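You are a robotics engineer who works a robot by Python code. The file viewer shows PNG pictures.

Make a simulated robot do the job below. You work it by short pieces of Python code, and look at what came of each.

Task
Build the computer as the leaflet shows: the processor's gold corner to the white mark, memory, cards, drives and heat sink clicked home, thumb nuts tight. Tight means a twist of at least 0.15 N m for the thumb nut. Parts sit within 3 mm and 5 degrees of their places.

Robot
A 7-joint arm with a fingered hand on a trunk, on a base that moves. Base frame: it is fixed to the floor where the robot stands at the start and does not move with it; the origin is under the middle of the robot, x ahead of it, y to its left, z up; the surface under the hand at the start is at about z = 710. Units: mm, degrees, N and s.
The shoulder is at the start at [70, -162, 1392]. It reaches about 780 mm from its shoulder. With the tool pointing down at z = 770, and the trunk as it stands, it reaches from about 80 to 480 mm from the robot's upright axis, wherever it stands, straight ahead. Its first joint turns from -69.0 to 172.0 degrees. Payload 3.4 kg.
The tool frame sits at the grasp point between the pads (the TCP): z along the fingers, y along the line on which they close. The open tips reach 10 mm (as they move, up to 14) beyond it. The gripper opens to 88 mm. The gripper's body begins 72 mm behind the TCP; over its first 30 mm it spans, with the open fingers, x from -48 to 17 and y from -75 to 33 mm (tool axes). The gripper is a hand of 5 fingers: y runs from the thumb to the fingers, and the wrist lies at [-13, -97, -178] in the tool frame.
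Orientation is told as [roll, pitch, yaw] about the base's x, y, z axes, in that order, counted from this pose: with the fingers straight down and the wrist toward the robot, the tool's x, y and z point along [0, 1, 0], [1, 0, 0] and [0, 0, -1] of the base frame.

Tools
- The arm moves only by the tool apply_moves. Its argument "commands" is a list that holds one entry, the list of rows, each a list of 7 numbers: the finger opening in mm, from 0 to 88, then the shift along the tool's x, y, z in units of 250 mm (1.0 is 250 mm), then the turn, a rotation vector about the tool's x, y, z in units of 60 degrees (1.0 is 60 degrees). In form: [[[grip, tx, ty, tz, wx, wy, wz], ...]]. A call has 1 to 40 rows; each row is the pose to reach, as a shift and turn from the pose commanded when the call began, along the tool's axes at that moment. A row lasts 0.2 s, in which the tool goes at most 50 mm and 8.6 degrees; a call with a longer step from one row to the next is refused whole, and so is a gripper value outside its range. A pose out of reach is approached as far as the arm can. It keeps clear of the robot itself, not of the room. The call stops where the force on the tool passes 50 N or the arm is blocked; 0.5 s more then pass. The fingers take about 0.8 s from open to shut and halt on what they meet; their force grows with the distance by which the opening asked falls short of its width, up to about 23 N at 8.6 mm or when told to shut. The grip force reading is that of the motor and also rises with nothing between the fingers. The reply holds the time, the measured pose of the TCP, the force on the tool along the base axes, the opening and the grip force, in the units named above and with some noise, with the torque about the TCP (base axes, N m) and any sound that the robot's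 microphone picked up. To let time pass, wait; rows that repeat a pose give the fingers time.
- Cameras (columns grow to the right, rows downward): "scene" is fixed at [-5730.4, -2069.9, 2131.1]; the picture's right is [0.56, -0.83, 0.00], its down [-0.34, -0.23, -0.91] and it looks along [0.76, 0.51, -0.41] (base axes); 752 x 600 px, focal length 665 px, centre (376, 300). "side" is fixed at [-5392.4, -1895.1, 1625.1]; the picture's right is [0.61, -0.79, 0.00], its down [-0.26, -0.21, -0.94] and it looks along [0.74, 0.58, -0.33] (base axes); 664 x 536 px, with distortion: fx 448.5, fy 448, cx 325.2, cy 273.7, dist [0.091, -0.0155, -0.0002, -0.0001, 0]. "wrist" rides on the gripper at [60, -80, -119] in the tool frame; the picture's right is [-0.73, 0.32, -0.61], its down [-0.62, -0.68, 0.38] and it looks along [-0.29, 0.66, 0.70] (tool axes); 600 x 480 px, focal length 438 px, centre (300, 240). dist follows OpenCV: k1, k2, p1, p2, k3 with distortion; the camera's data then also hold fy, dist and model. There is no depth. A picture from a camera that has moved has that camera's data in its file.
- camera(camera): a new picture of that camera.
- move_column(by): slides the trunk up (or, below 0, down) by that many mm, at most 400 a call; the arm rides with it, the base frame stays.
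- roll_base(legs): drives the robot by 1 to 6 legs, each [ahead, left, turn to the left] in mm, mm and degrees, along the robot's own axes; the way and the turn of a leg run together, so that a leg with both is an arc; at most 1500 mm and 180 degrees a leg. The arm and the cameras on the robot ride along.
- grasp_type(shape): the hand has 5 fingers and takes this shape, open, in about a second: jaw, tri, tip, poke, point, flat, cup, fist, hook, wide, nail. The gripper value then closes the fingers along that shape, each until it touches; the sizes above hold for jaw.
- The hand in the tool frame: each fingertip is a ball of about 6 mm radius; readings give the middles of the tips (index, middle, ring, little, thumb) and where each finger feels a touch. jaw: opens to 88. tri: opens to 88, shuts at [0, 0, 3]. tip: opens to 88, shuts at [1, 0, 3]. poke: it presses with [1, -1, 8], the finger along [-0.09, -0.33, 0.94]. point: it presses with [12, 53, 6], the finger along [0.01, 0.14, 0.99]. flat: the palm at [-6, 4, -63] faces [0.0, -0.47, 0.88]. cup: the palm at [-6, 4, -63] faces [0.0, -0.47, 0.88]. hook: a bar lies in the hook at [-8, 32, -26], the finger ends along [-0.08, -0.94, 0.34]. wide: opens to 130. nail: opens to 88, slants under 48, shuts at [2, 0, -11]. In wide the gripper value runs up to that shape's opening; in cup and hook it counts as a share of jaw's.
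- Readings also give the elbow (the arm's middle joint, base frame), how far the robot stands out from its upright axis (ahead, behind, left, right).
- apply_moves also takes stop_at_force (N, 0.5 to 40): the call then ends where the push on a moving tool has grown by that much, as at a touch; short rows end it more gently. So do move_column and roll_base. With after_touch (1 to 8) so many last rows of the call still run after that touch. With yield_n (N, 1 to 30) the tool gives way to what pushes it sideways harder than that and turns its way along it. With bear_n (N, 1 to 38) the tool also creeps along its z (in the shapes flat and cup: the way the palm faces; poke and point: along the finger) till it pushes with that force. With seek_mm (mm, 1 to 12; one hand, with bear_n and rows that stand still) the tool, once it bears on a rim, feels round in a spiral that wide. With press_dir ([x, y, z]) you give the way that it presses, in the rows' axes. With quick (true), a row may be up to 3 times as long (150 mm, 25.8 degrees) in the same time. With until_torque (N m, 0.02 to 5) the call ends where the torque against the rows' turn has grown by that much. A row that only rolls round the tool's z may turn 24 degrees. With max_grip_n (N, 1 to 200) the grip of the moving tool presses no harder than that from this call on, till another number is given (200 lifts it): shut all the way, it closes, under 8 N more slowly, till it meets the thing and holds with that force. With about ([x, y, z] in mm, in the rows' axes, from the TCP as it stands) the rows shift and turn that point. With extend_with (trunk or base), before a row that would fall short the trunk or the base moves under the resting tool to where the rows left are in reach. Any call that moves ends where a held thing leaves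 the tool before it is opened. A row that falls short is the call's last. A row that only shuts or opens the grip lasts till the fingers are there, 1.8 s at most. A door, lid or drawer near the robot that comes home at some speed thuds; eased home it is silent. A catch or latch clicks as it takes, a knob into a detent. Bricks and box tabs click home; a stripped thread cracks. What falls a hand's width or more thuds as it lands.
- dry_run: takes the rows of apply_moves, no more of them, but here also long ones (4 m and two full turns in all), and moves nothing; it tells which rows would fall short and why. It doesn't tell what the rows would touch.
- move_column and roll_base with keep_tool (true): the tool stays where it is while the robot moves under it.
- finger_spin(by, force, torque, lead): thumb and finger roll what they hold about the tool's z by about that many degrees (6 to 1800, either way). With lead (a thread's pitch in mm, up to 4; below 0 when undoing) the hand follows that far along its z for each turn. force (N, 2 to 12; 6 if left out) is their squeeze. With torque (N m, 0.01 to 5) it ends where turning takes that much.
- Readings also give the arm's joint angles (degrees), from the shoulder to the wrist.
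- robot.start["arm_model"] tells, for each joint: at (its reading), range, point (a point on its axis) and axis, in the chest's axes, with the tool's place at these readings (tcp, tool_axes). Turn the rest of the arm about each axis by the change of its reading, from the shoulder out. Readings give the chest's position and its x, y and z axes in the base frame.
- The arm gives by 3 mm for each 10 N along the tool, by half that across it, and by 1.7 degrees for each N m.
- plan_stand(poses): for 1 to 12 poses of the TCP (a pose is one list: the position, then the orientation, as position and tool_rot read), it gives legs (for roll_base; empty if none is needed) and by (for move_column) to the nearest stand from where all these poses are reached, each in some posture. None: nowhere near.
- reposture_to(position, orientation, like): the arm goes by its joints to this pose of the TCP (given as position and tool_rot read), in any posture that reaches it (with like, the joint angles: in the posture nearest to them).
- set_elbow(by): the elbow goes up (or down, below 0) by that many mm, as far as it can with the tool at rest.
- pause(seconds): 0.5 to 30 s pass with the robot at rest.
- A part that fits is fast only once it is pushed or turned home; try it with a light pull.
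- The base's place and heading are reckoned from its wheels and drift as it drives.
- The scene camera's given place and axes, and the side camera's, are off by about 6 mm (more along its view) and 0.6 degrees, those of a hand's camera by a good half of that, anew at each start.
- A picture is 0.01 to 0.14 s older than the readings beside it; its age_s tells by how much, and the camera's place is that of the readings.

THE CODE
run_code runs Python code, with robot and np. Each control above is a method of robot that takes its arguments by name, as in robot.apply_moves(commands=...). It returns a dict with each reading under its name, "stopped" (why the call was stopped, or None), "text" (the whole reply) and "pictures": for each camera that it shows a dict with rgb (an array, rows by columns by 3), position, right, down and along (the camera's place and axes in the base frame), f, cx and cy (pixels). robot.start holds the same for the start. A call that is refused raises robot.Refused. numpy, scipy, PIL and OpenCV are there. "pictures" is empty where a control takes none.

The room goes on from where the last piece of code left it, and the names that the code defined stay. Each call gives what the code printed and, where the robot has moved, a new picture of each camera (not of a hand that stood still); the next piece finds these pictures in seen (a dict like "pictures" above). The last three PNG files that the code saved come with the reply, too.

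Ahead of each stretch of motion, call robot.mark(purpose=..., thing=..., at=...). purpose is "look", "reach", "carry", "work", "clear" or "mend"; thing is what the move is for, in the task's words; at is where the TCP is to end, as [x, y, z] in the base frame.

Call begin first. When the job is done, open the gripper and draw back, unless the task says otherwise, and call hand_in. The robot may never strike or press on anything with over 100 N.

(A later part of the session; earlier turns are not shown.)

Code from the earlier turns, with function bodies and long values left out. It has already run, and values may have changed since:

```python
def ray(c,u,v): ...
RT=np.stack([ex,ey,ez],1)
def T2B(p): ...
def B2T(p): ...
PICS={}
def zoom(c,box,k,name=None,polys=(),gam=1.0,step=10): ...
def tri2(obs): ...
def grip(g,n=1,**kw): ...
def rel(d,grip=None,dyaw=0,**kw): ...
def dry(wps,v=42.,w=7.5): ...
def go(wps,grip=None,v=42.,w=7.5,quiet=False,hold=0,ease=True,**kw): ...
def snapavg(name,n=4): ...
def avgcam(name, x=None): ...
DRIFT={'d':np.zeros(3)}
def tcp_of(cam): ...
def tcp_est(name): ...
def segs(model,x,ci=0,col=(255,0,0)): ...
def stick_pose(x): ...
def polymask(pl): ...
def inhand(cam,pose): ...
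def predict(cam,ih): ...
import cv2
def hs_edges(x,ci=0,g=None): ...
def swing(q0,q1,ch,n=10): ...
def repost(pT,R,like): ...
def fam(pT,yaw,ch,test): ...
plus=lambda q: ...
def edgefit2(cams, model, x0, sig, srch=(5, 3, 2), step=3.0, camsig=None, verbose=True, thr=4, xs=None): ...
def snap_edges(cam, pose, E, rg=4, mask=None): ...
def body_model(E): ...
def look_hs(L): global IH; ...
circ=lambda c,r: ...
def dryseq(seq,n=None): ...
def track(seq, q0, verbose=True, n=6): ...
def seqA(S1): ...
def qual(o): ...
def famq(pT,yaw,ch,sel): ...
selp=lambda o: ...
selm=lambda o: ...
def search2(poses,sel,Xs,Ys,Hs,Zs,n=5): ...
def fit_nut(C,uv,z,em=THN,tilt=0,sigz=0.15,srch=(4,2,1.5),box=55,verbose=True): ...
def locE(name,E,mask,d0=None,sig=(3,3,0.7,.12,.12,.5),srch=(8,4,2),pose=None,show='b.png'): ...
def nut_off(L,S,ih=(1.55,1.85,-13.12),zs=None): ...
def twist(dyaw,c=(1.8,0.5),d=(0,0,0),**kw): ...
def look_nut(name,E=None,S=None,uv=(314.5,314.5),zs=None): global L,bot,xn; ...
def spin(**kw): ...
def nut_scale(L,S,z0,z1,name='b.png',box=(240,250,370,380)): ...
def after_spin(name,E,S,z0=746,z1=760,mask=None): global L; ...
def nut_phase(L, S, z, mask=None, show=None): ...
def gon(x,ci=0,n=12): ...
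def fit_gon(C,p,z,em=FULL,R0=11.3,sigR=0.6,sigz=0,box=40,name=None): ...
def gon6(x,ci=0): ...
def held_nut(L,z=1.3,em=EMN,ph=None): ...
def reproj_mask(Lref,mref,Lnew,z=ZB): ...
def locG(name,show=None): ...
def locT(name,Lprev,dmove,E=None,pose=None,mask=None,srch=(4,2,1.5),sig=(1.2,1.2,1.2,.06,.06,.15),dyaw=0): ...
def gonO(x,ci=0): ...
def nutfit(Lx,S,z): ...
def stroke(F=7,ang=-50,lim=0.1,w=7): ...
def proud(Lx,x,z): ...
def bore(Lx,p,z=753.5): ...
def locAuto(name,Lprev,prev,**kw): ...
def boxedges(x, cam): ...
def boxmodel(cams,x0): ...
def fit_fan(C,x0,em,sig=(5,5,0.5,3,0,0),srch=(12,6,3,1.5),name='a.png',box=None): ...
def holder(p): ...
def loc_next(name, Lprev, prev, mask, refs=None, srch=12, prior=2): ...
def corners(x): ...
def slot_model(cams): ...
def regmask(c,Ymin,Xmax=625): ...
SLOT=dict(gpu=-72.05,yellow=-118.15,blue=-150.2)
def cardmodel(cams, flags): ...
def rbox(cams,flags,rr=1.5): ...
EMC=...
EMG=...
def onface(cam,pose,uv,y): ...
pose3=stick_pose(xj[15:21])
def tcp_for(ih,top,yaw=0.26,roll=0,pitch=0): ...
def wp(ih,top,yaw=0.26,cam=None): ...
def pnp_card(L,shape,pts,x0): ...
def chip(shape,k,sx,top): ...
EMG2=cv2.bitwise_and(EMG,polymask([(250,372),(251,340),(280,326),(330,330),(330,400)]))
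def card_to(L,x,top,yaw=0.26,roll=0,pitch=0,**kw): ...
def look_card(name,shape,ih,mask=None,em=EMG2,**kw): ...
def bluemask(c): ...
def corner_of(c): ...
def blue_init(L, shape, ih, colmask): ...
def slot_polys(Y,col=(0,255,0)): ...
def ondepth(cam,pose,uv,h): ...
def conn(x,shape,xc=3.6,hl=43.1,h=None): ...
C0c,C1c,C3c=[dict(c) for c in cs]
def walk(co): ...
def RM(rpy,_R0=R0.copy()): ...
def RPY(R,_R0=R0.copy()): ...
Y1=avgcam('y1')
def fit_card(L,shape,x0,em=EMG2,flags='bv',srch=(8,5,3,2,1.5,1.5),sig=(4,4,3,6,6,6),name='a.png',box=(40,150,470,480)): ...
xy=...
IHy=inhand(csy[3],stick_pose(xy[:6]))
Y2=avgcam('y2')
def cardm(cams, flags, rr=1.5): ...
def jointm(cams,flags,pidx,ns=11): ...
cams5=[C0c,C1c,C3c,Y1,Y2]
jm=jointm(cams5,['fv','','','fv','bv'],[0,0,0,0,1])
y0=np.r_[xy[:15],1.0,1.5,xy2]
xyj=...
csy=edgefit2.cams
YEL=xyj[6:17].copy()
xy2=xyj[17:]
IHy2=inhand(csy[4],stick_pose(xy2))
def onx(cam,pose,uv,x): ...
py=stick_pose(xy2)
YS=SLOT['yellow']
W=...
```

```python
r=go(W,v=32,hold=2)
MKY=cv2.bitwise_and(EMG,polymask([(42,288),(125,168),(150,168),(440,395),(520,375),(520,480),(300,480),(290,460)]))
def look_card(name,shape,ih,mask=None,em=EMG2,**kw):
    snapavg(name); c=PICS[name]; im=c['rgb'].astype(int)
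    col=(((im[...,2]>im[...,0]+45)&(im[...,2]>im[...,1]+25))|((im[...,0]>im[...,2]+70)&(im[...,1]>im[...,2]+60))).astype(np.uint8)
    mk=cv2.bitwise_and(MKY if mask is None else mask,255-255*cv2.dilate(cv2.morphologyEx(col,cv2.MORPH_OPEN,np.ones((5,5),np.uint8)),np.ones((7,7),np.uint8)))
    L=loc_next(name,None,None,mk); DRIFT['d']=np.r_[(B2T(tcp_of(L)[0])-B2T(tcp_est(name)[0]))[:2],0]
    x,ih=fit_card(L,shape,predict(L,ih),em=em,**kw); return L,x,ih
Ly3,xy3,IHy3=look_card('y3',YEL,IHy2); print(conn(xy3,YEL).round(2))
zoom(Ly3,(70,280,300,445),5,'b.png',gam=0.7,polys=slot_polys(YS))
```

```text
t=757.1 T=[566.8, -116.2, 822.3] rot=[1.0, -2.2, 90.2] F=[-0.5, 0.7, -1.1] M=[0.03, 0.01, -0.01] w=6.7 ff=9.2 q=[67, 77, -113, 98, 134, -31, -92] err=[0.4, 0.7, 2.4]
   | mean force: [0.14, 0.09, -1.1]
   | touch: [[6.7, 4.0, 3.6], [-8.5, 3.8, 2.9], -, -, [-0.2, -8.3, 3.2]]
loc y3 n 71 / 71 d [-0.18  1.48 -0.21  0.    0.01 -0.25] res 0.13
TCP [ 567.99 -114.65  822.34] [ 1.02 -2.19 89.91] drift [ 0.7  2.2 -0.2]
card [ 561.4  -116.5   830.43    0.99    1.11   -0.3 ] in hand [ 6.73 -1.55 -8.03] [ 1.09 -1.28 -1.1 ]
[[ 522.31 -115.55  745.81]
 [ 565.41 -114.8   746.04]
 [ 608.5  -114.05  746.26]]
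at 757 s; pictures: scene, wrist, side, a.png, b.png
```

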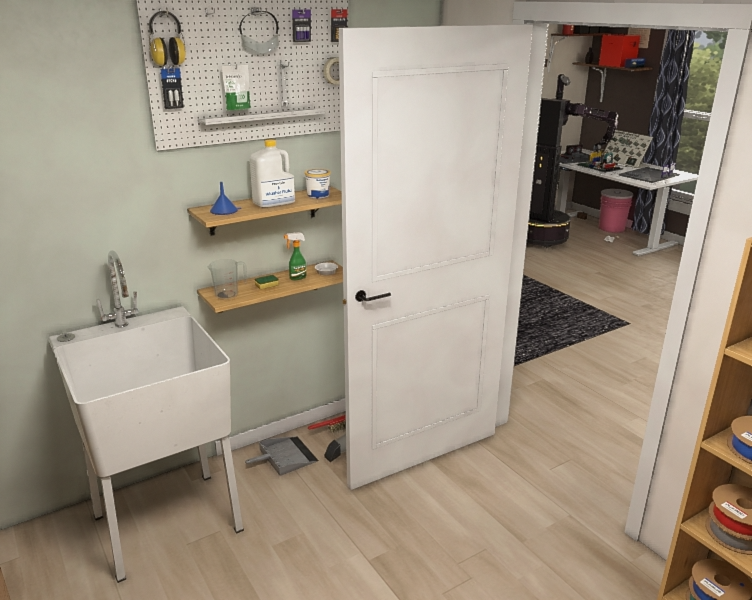

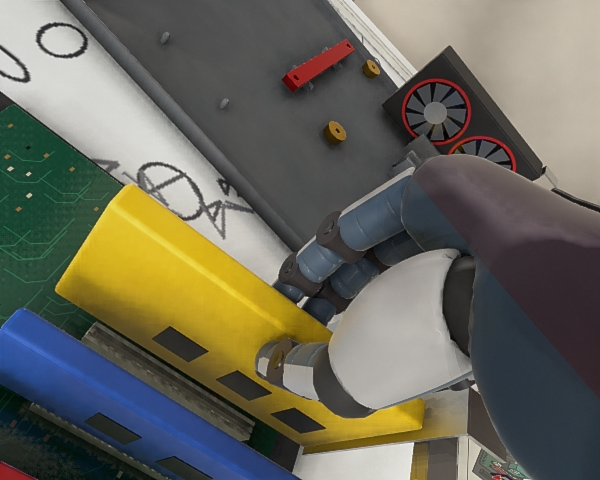

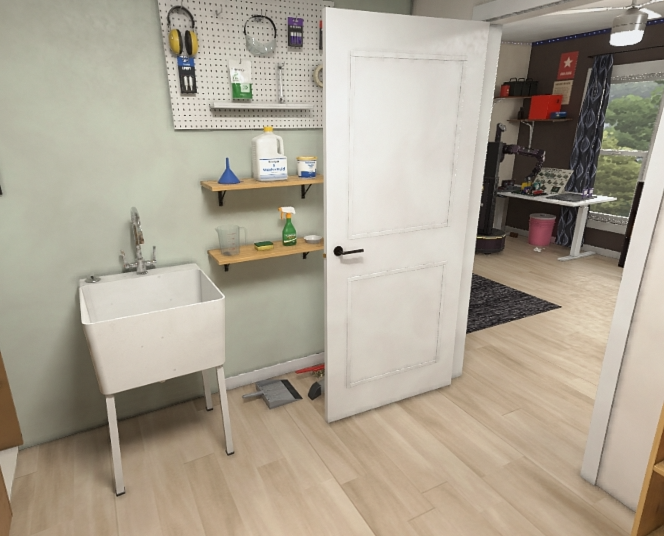

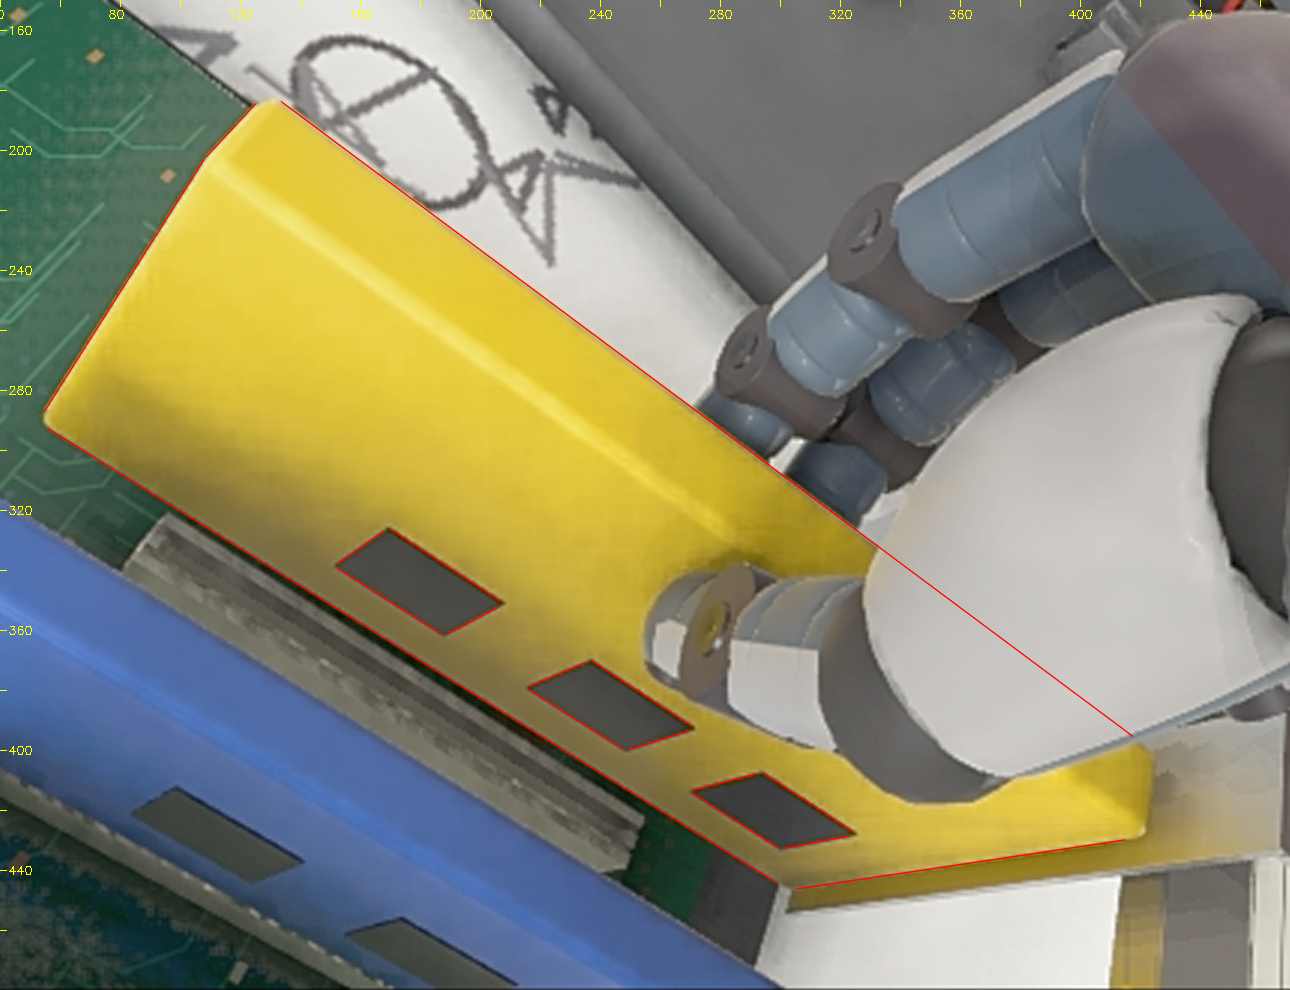

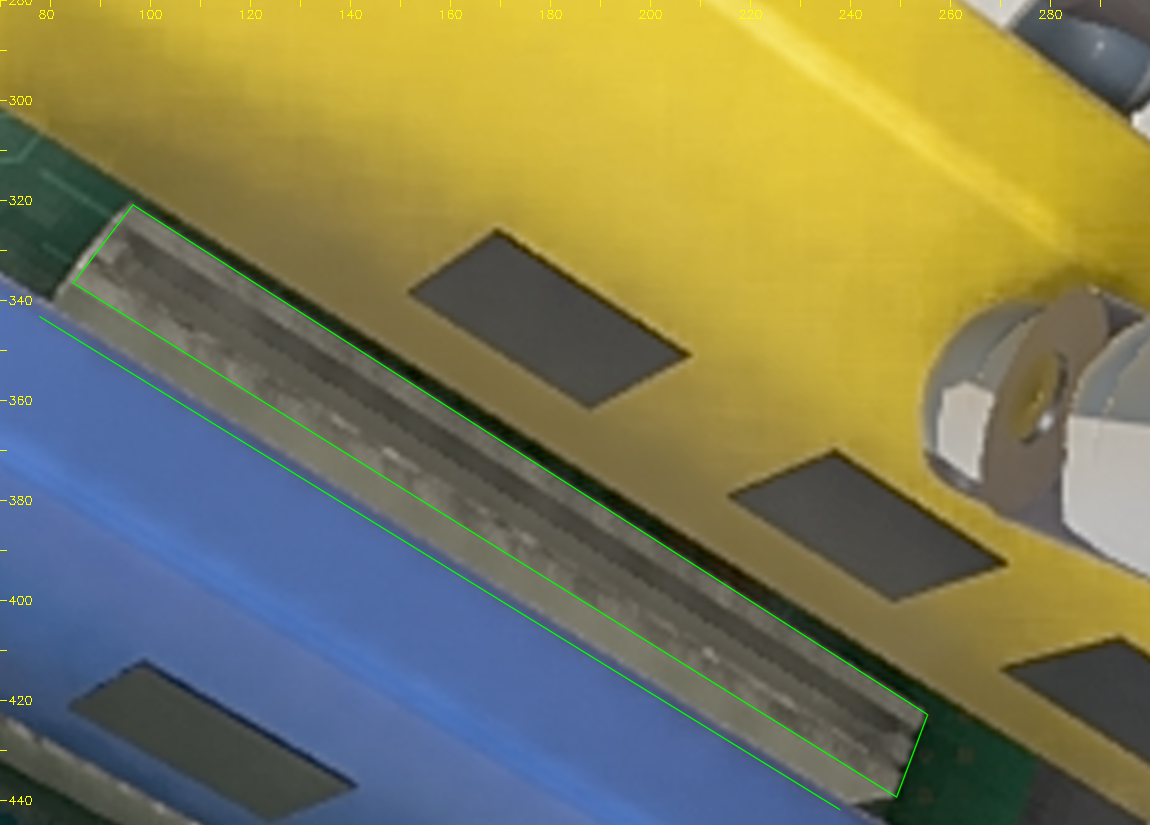

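```python
r=card_to(Ly3,xy3,[560.0,-118.35,822.7],yaw=0.1,v=3,w=1.5,hold=2)
Ly4,xy4,IHy4=look_card('y4',YEL,IHy3); print(conn(xy4,YEL).round(2))
zoom(Ly4,(70,280,300,445),5,'b.png',gam=0.7,polys=slot_polys(YS))
```

```text
t=758.4 T=[564.9, -119.3, 814.2] rot=[1.2, -1.1, 89.2] F=[-0.3, 0.1, -1.1] M=[0.0, 0.0, 0.02] w=6.7 ff=9.3 q=[66, 76, -113, 98, 134, -30, -91] err=[0.0, -0.2, 2.1]
   | mean force: [0.55, 0.27, -1.3]
   | touch: [[7.2, 3.8, 2.4], [-7.9, 4.1, 3.0], -, -, [0.0, -7.7, 3.6]]
loc y4 n 86 / 86 d [-0.17 -0.4  -0.4  -0.07 -0.01 -0.2 ] res 0.12
TCP [ 566.55 -117.27  814.54] [ 1.18 -1.08 88.92] drift [ 0.8  1.4 -0.5]
card [ 559.96 -118.73  822.84   -0.     -0.22   -0.1 ] in hand [ 6.73 -1.42 -8.2 ] [ 1.08 -1.26 -1.33]
[[ 520.6  -119.05  738.35]
 [ 563.7  -119.05  738.42]
 [ 606.8  -119.05  738.5 ]]
at 758 s; pictures: scene, wrist, side, a.png, b.png
```

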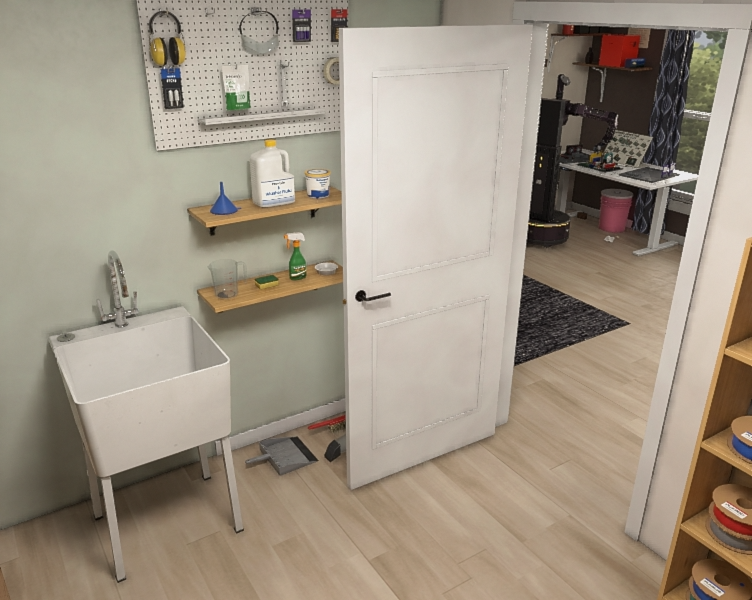

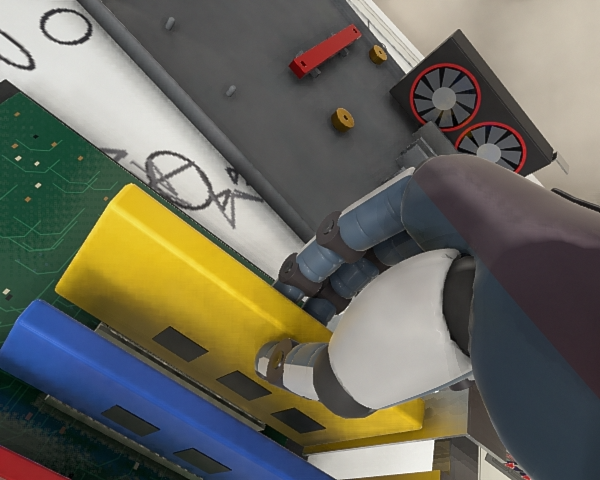

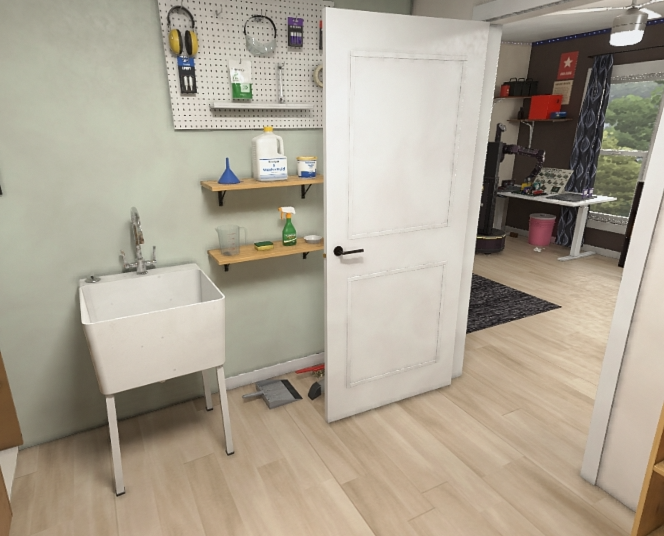

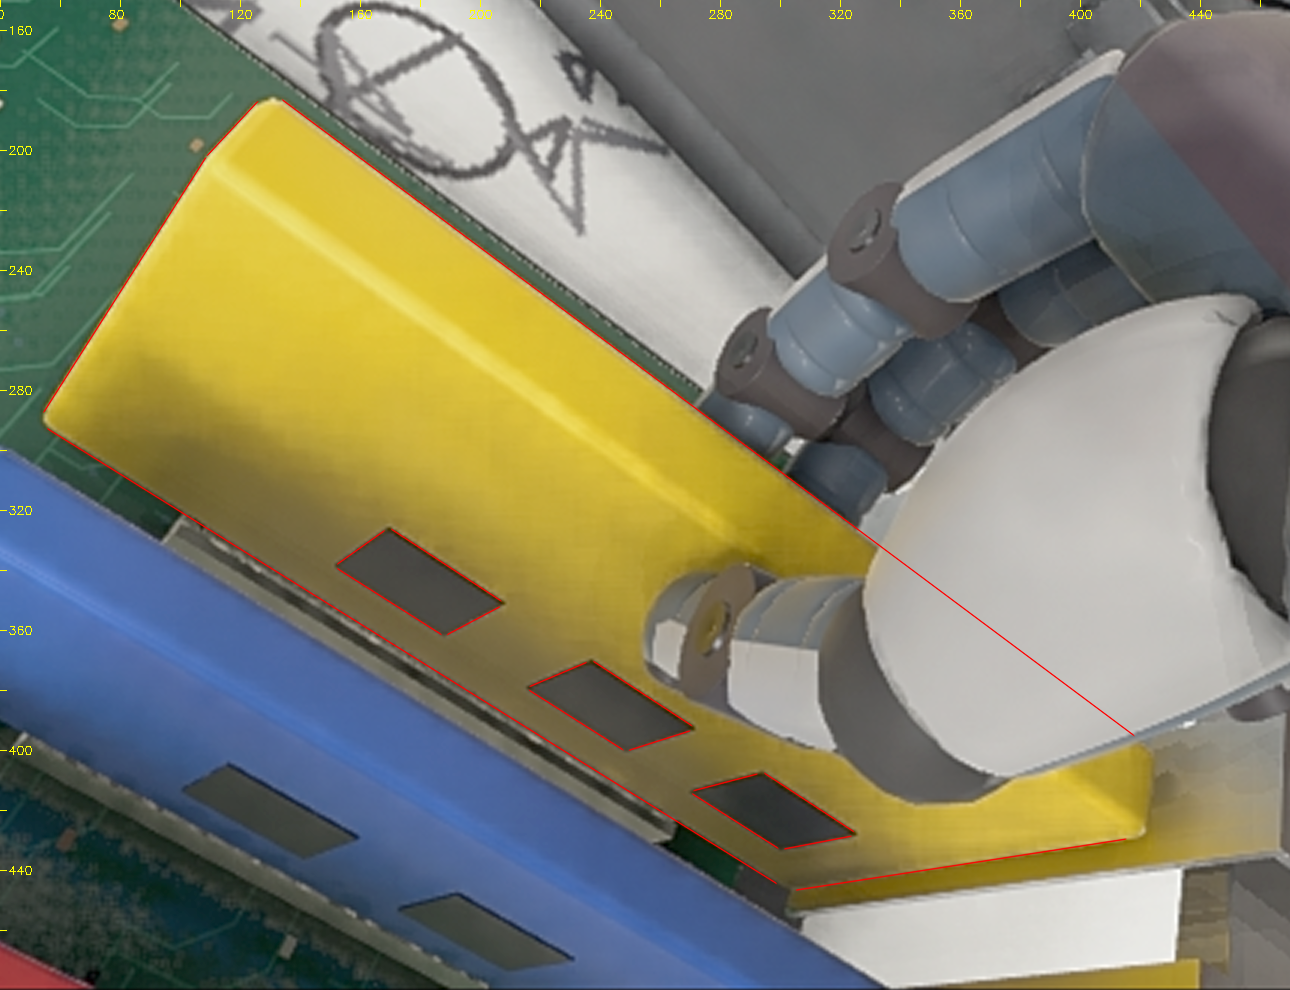

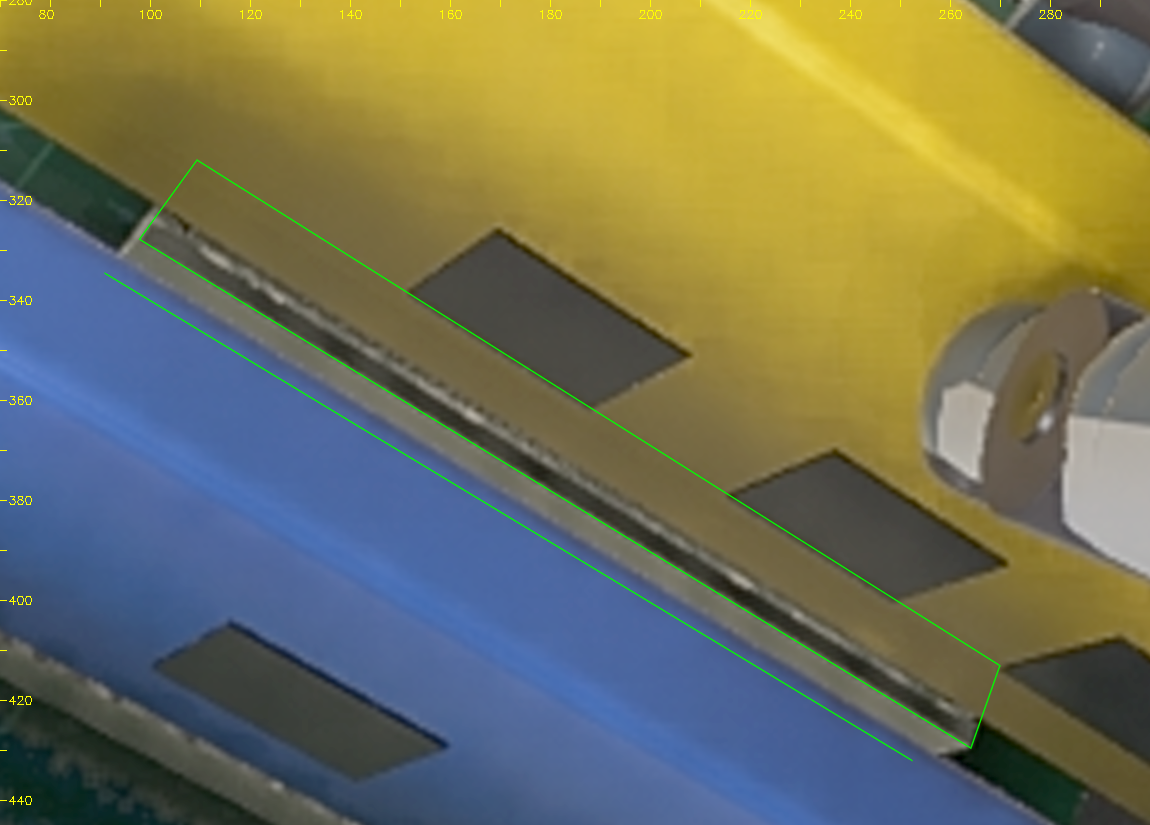

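```python
robot.mark(purpose='work',thing='yellow card',at=T2B([565,-119,803]).tolist())
rel([0,0.7,-1.0],v=3,quiet=True)
r=rel([0,0,-10],v=2.5,stop_at_force=5)
Ly5,xy5,IHy5=look_card('y5',YEL,IHy4); print(conn(xy5,YEL).round(2))
```

```text
t=760.3 T=[566.4, -118.2, 809.2] rot=[1.1, -1.2, 89.2] F=[0.5, -0.6, 1.2] M=[-0.02, -0.04, 0.0] w=7.4 ff=8.9 q=[65, 76, -113, 97, 134, -29, -92] err=[1.5, 0.2, 0.0]
   | touch: [[8.0, 4.8, 2.5], [-7.3, 5.5, 3.3], -, -, [0.1, -7.3, 2.5]]
   | stopped in row 4: the force on the tool changed by as much as was asked; the commanded pose now lies on the row's line, as far along as the tool got
loc y5 n 92 / 92 d [-1.28  0.27  0.    0.02  0.05 -0.31] res 0.12
TCP [ 566.77 -116.95  809.99] [ 1.2  -1.22 88.85] drift [-0.1  1.4 -0. ]
card [ 559.83 -118.18  818.67   -0.31   -0.31   -0.24] in hand [ 7.1  -1.18 -8.57] [ 0.84 -1.42 -1.54]
[[ 520.68 -118.42  734.09]
 [ 563.78 -118.65  734.27]
 [ 606.88 -118.89  734.45]]
at 760 s; pictures: scene, wrist, side, a.png
```

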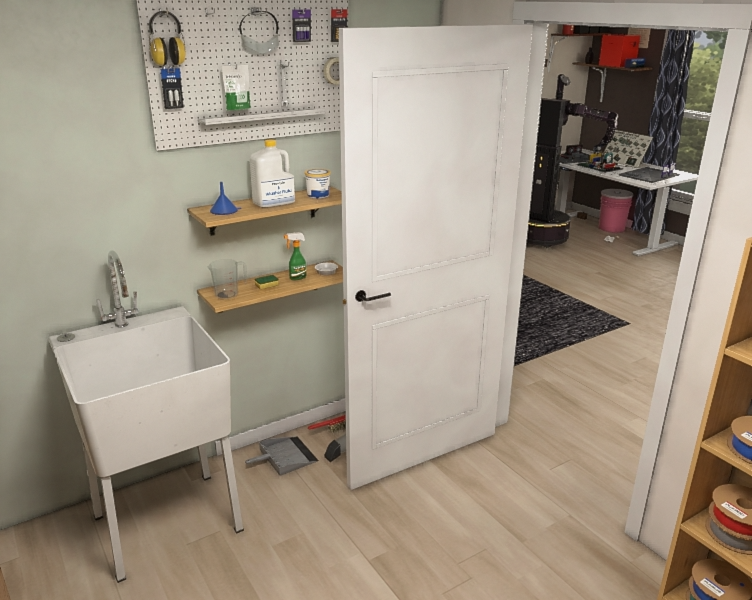

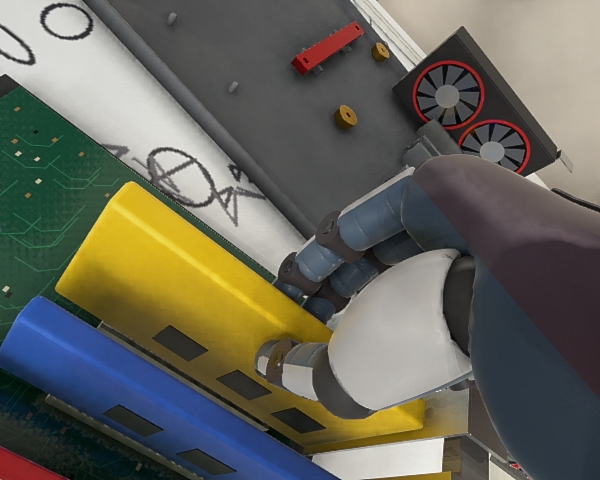

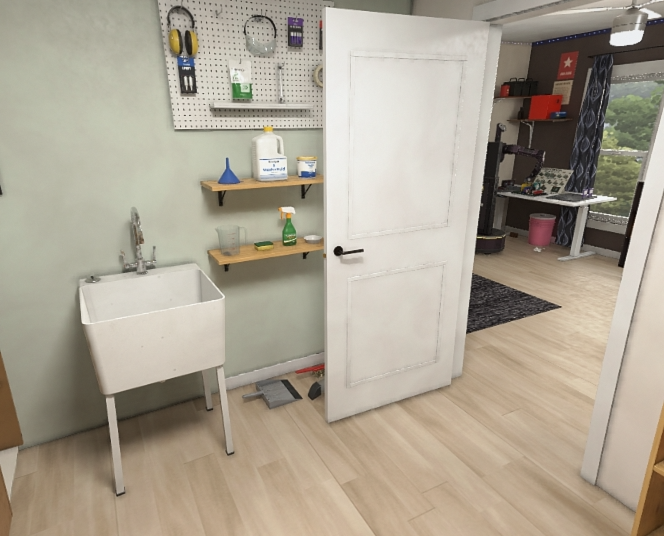

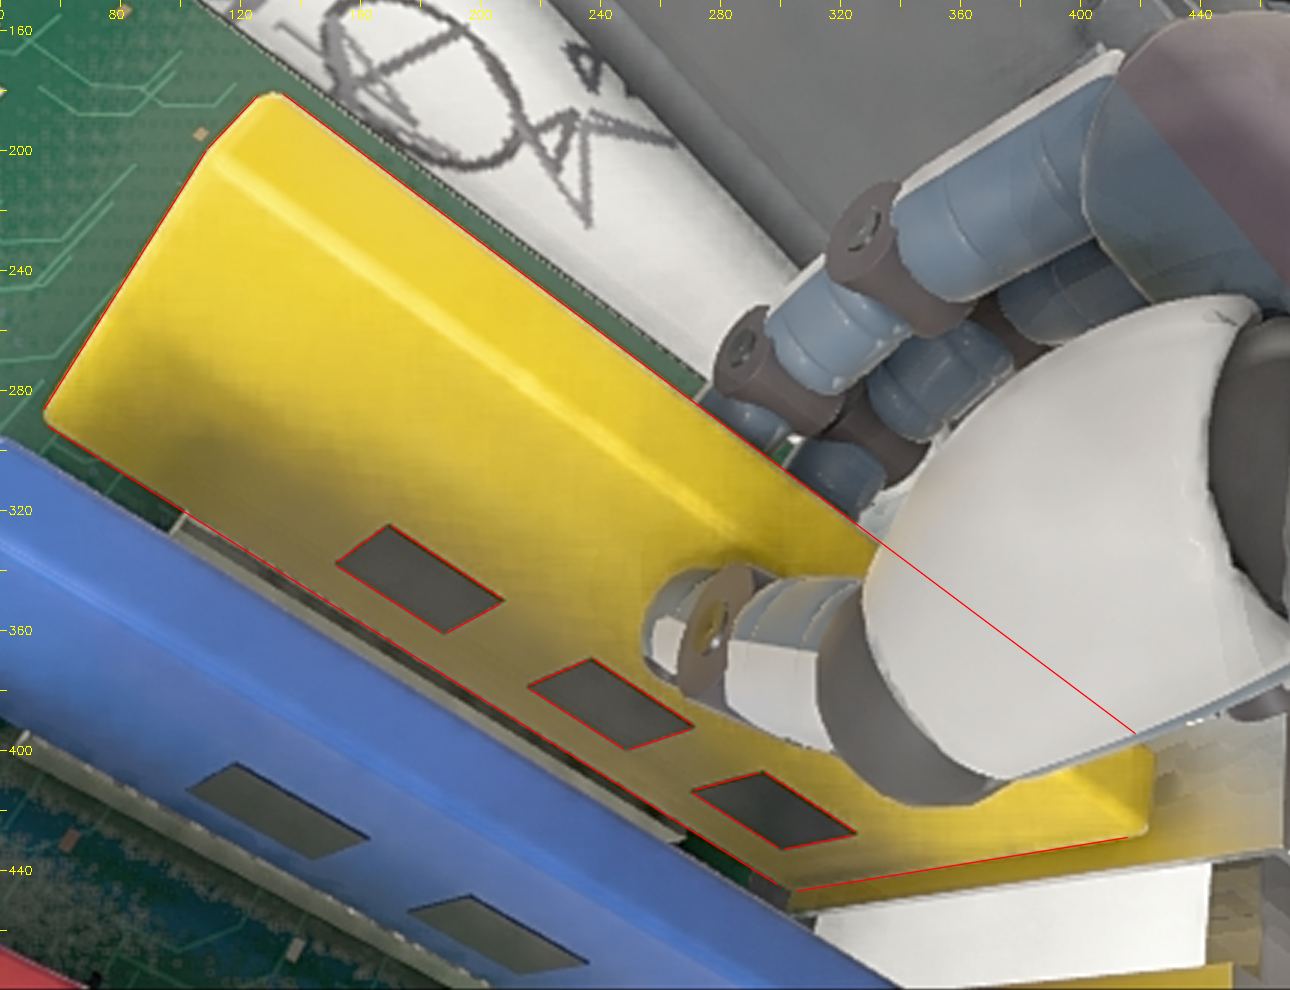

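```python
r=rel([0,0,-22],v=2.5,stop_at_force=22,max_grip_n=15)
Ly6,xy6,IHy6=look_card('y6',YEL,IHy5); print(conn(xy6,YEL).round(2))
```

```text
t=762.6 T=[566.1, -119.3, 801.7] rot=[1.2, -1.2, 89.3] F=[-1.7, -0.8, 4.3] M=[0.01, -0.01, 0.03] w=7.0 ff=14.8 q=[63, 75, -111, 96, 136, -29, -94] err=[1.2, -1.0, 0.0]
   | touch: [[7.3, 5.1, 3.5], [-7.3, 5.1, 2.8], -, -, [-0.8, -7.2, 2.1]]
   | heard: snap
   | stopped in row 9: the force on the tool changed by as much as was asked; the commanded pose now lies on the row's line, as far along as the tool got
loc y6 n 105 / 105 d [ 0.63  1.25  0.26  0.07  0.05 -0.25] res 0.11
TCP [ 566.8  -116.35  802.46] [ 1.22 -1.27 89.01] drift [0.8 2.5 0.3]
card [ 559.72 -116.62  812.64   -0.06   -1.37   -0.3 ] in hand [  7.3   -0.17 -10.04] [ 0.94 -1.5  -2.66]
[[ 520.65 -118.59  728.04]
 [ 563.75 -118.64  728.26]
 [ 606.85 -118.69  728.48]]
at 763 s; pictures: scene, wrist, side, a.png
```

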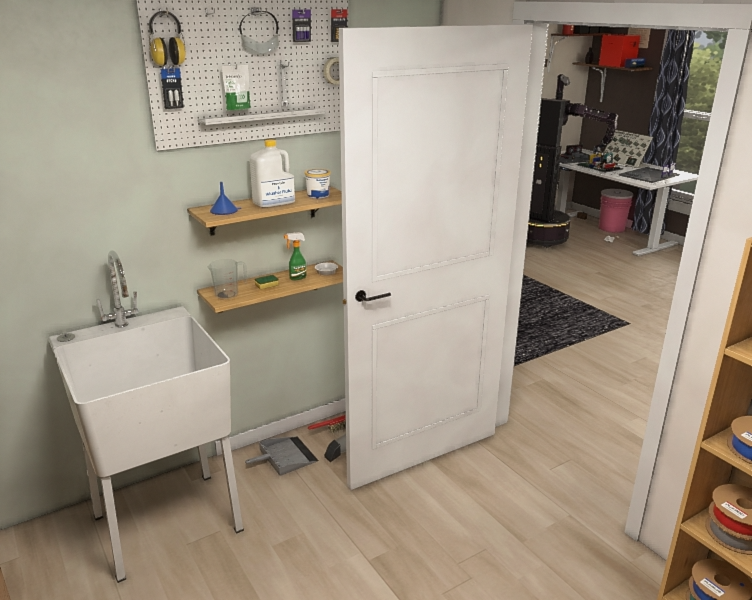

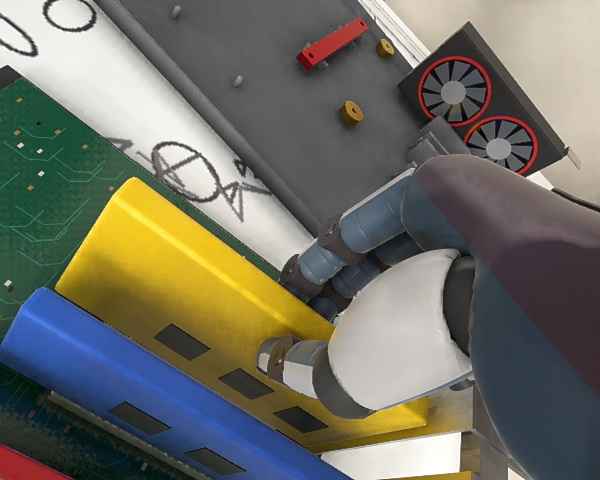

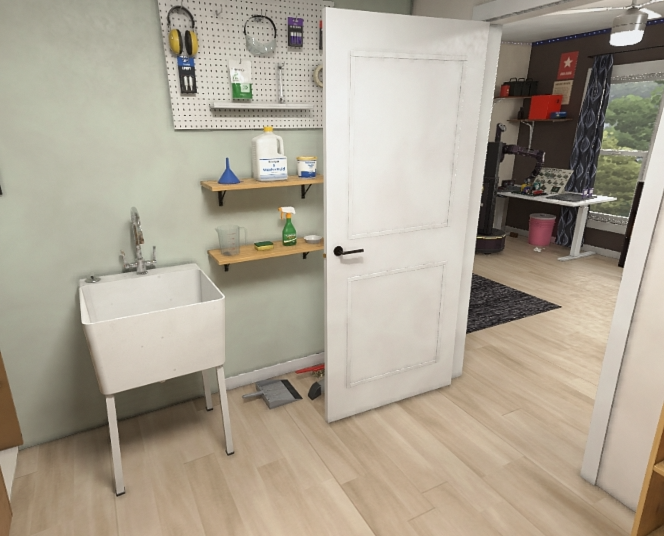

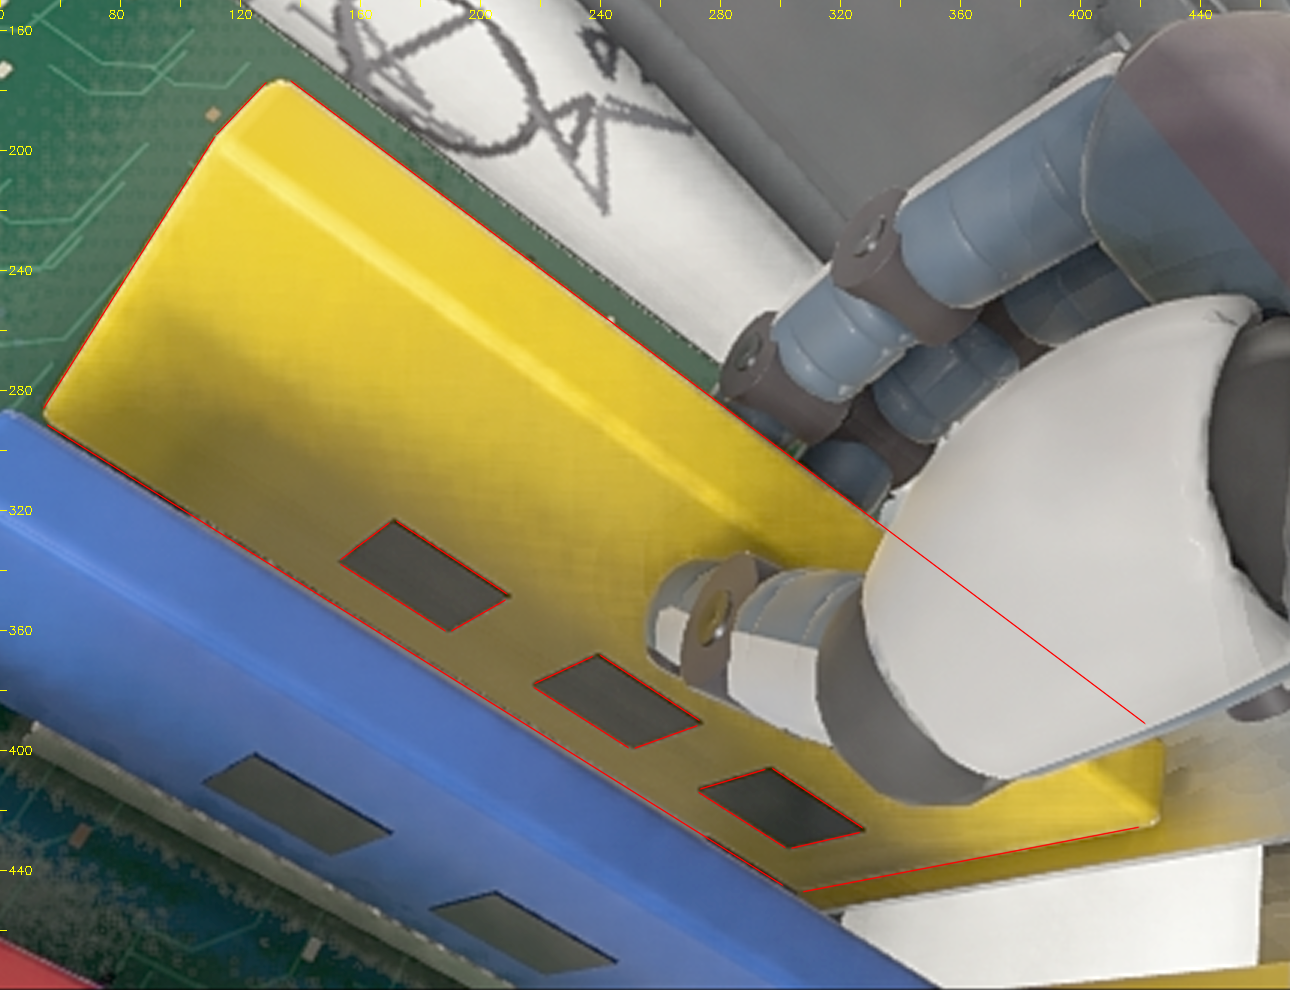

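```python
r=rel([-0.3,-0.8,6.5],v=4,hold=2)
Ly7,xy7,IHy7=look_card('y7',YEL,IHy6); print(conn(xy7,YEL).round(2))
Y1c,Y2c=dict(csy[3]),dict(csy[4]); C0c,C1c,C3c=[dict(c) for c in csy[:3]]
zoom(C0c,(100,65,390,310),4,'a.png',gam=0.55)
zoom(C1c,(180,0,570,210),3,'b.png',gam=0.55)
zoom(Ly7,(390,10,600,190),5,'c.png',gam=0.55)
```

```text
t=763.7 T=[566.8, -118.6, 804.2] rot=[1.2, -1.1, 89.2] F=[0.1, -0.3, -8.7] M=[0.02, 0.03, 0.01] w=5.4 ff=15.5 q=[63, 75, -111, 96, 135, -29, -93] err=[2.2, 0.6, -4.0]
   | mean force: [-0.78, -0.06, -8.59]
   | touch: [[6.2, 4.6, 4.3], [-7.0, 4.0, 2.8], -, -, [0.4, -7.3, 2.7]]
loc y7 n 96 / 96 d [-1.22 -0.44 -0.05 -0.05  0.04 -0.29] res 0.11
TCP [ 566.85 -117.58  804.32] [ 1.27 -1.1  88.89] drift [-0.1  1.6 -0.2]
card [ 559.91 -118.55  812.8    -0.15   -0.14   -0.17] in hand [ 7.11 -0.95 -8.35] [ 0.97 -1.42 -1.26]
[[ 520.66 -118.66  728.26]
 [ 563.76 -118.77  728.39]
 [ 606.86 -118.88  728.52]]
at 764 s; pictures: scene, wrist, side, a.png, b.png, c.png
```

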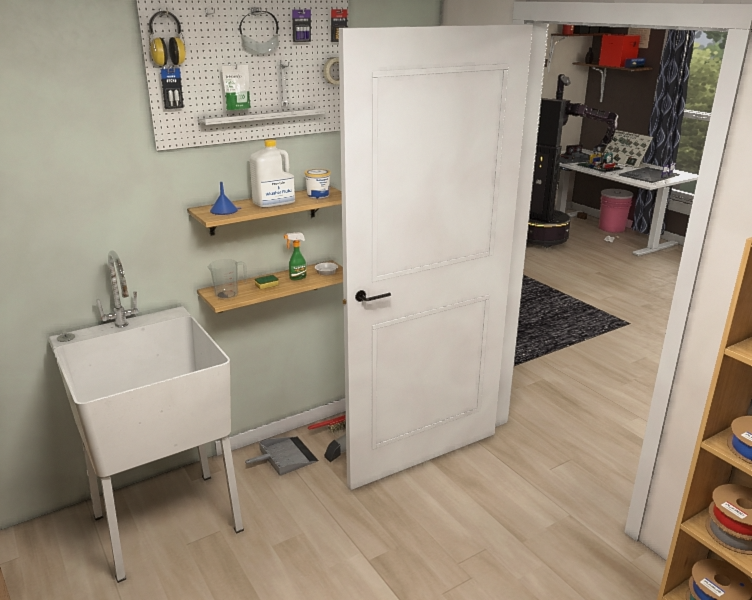

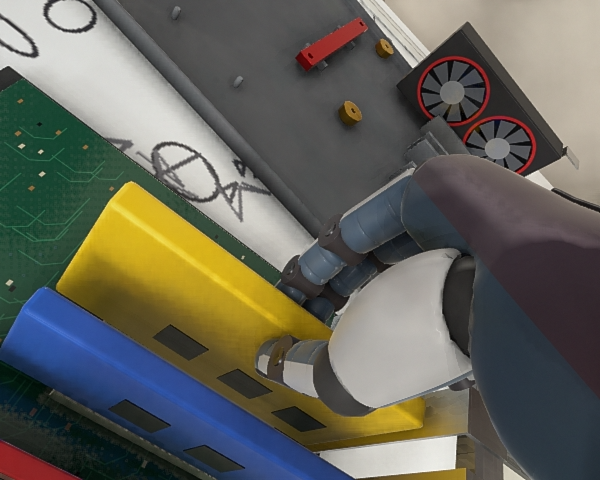

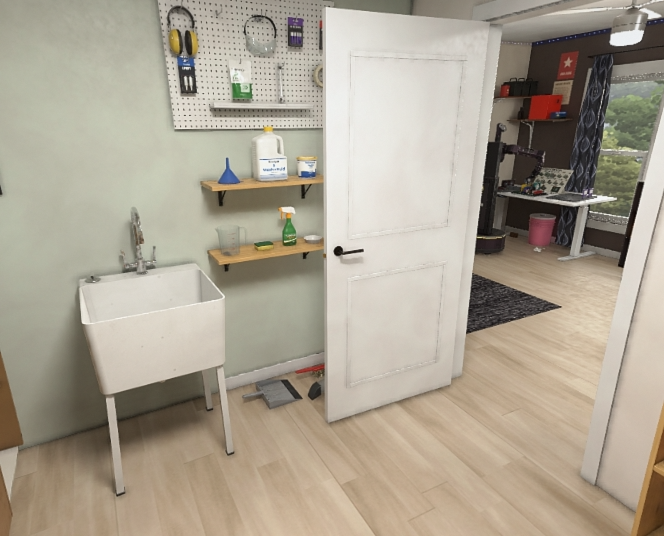

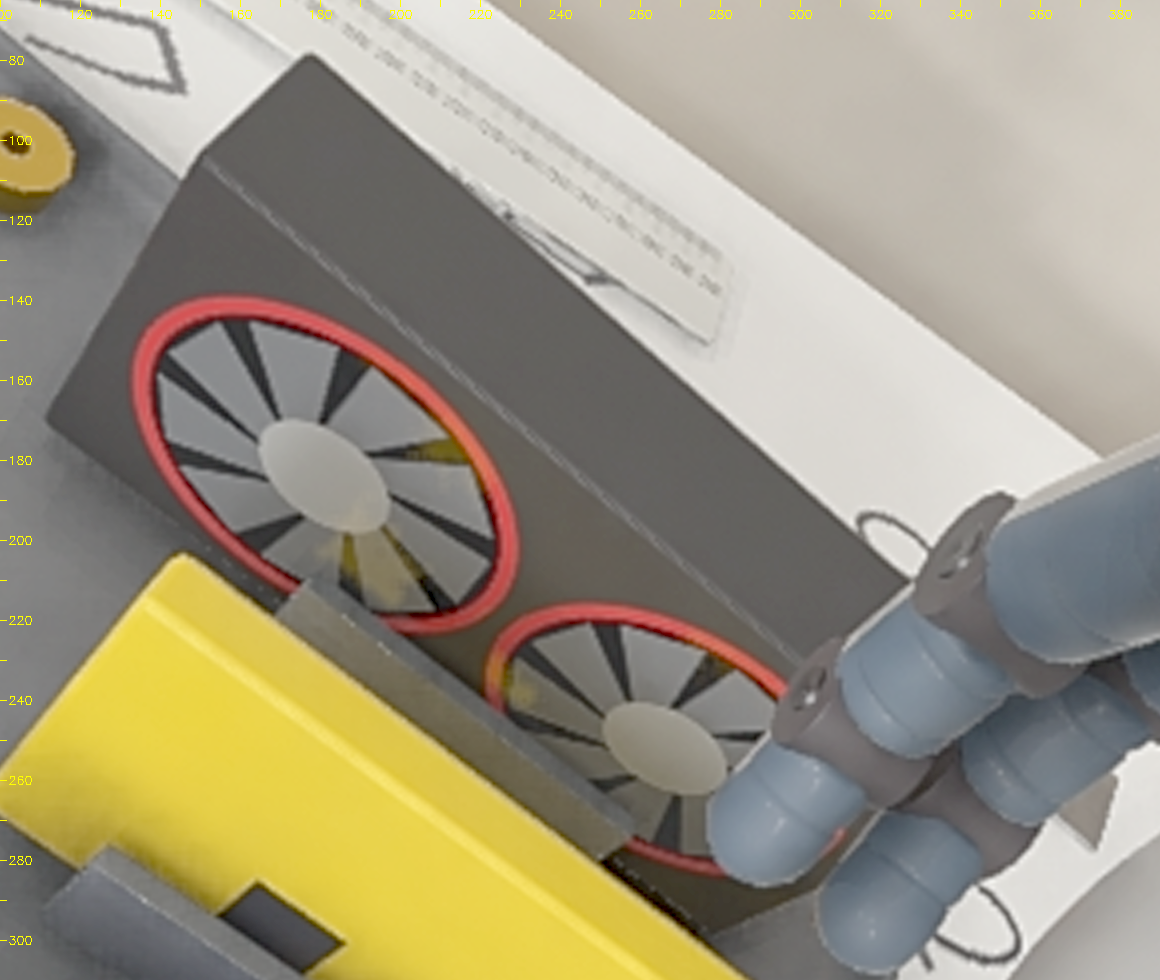

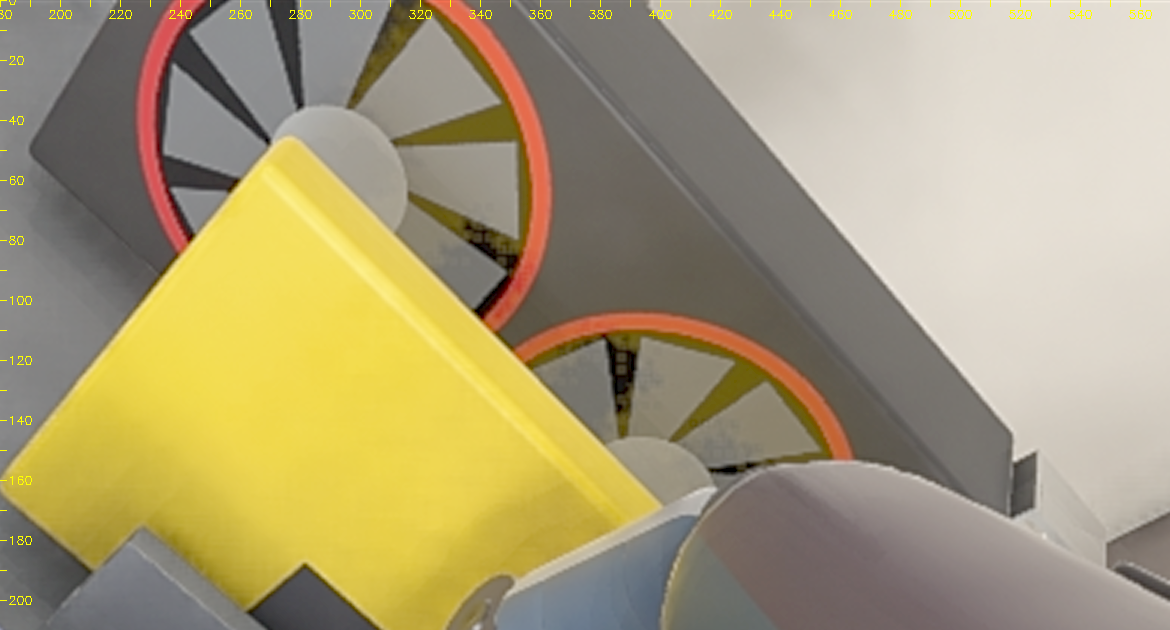

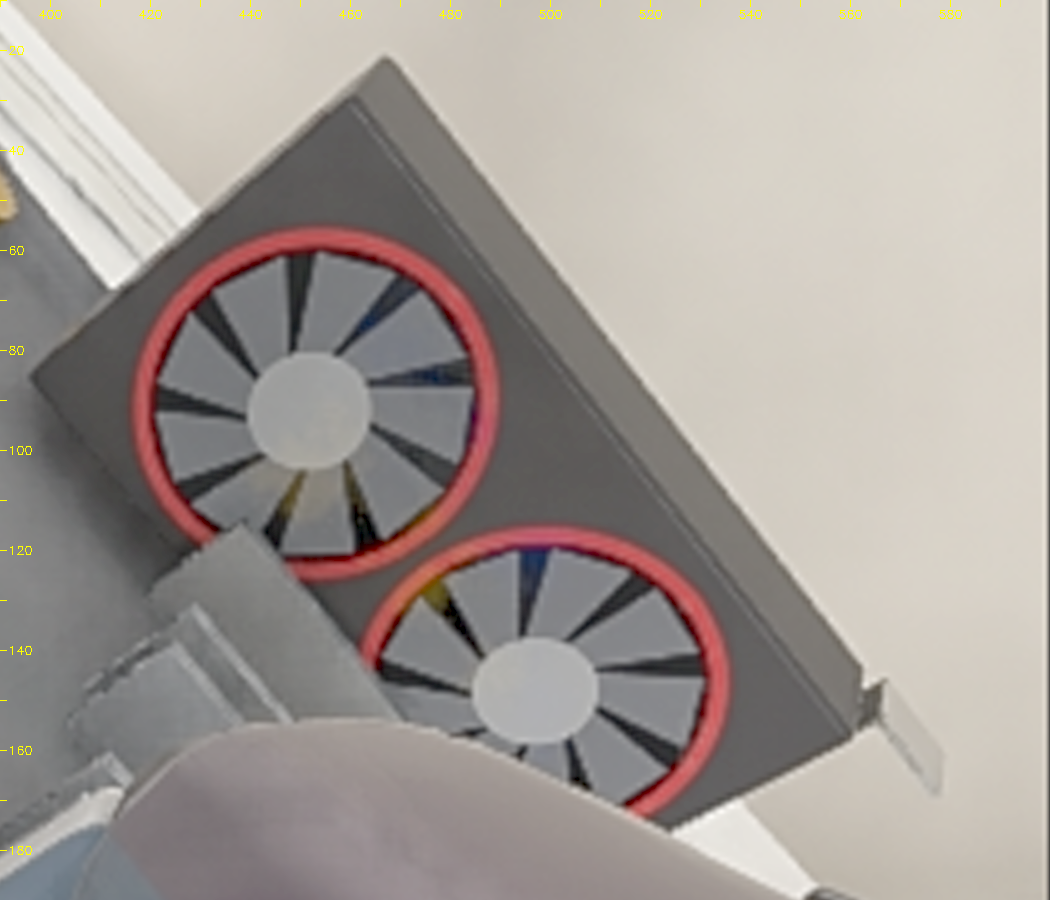

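```python
def gpum(cams,flags):
    # x: pose(6), L,T,H, ring x1,x2, ring z, Rc, tube r, ring offset, hub R, hub offset, rounding
    def m(x,ci=0):
        o,R=stick_pose(x[:6]); base=rbox(cams,flags,x[17]); cp=R.T@(B2T(cams[ci]['position'])-o); E=[]; f=flags[ci]
        for k,xc in enumerate(x[9:11]):
            th=np.radians(np.arange(0,361,12)); u=np.stack([np.cos(th),0*th,np.sin(th)],1); t=np.stack([-np.sin(th),0*th,np.cos(th)],1)
            P=np.array([xc,-x[7]/2-x[14],-x[11]])+u*x[12]; n=np.cross(t,P-cp); n/=np.linalg.norm(n,axis=1)[:,None]
            for s in(1,-1):
                Q=P+s*n*x[13]; E+=[(Q[i],Q[i+1]) for i in range(len(th)-1)]
            Q=(np.array([xc,-x[7]/2-x[16],-x[11]])+u*x[15])[::2]; E+=[(Q[i],Q[i+1]) for i in range(len(Q)-1)]
        return np.concatenate([base(x,ci),(o+np.array(E,float)@R.T)@RT.T])
    return m
def ymask(c,extra=()):
    im=c['rgb'].astype(int); col=(((im[...,2]>im[...,0]+45)&(im[...,2]>im[...,1]+25))|((im[...,0]>im[...,2]+70)&(im[...,1]>im[...,2]+60)&(im[...,1]>0.7*im[...,0]))).astype(np.uint8)
    m=255-255*cv2.dilate(cv2.morphologyEx(col,cv2.MORPH_OPEN,np.ones((9,9),np.uint8)),np.ones((9,9),np.uint8))
    for pl in extra: m=m&polymask(pl)
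    return m
G7=avgcam('y7'); G7['emask']=EMG&polymask([(415,130),(438,110),(476,156),(400,170)])
C0c['emask']=ymask(C0c,[[(165,220),(177,205),(262,272),(250,286)]])&polymask([(272,262),(292,236),(340,184),(420,150),(600,140),(600,480),(290,480),(300,290),(274,290)])
C1c['emask']=ymask(C1c)&EMC; Y1c['emask']=ymask(Y1c,[[(172,208),(187,192),(285,265),(275,290)]])&EMC; Y2c['emask']=ymask(Y2c)&EMG
# ring centres from two views
A_=[tri2([(C0c,181,184),(G7,451.5,92)])[0],tri2([(C0c,266,252),(G7,497,148)])[0]]; print([B2T(a).round(1) for a in A_])
print(B2T(tri2([(C0c,177,78),(G7,467,21),(Y2c,146,53)])[0]).round(1),B2T(tri2([(C0c,111.5,170),(G7,396,85),(Y1c,85,134),(C1c,190,50)])[0]).round(1),B2T(tri2([(C1c,518,145),(G7,562.5,143)])[0]).round(1))
```

```text
[array([663. , 265.2, 767.9]), array([740.3, 250.1, 768.5])]
[625.4 303.6 812.9] [620.9 277.  725.5] [785.4 267.  815.2]
at 764 s; pictures: none, as the robot has not moved
```

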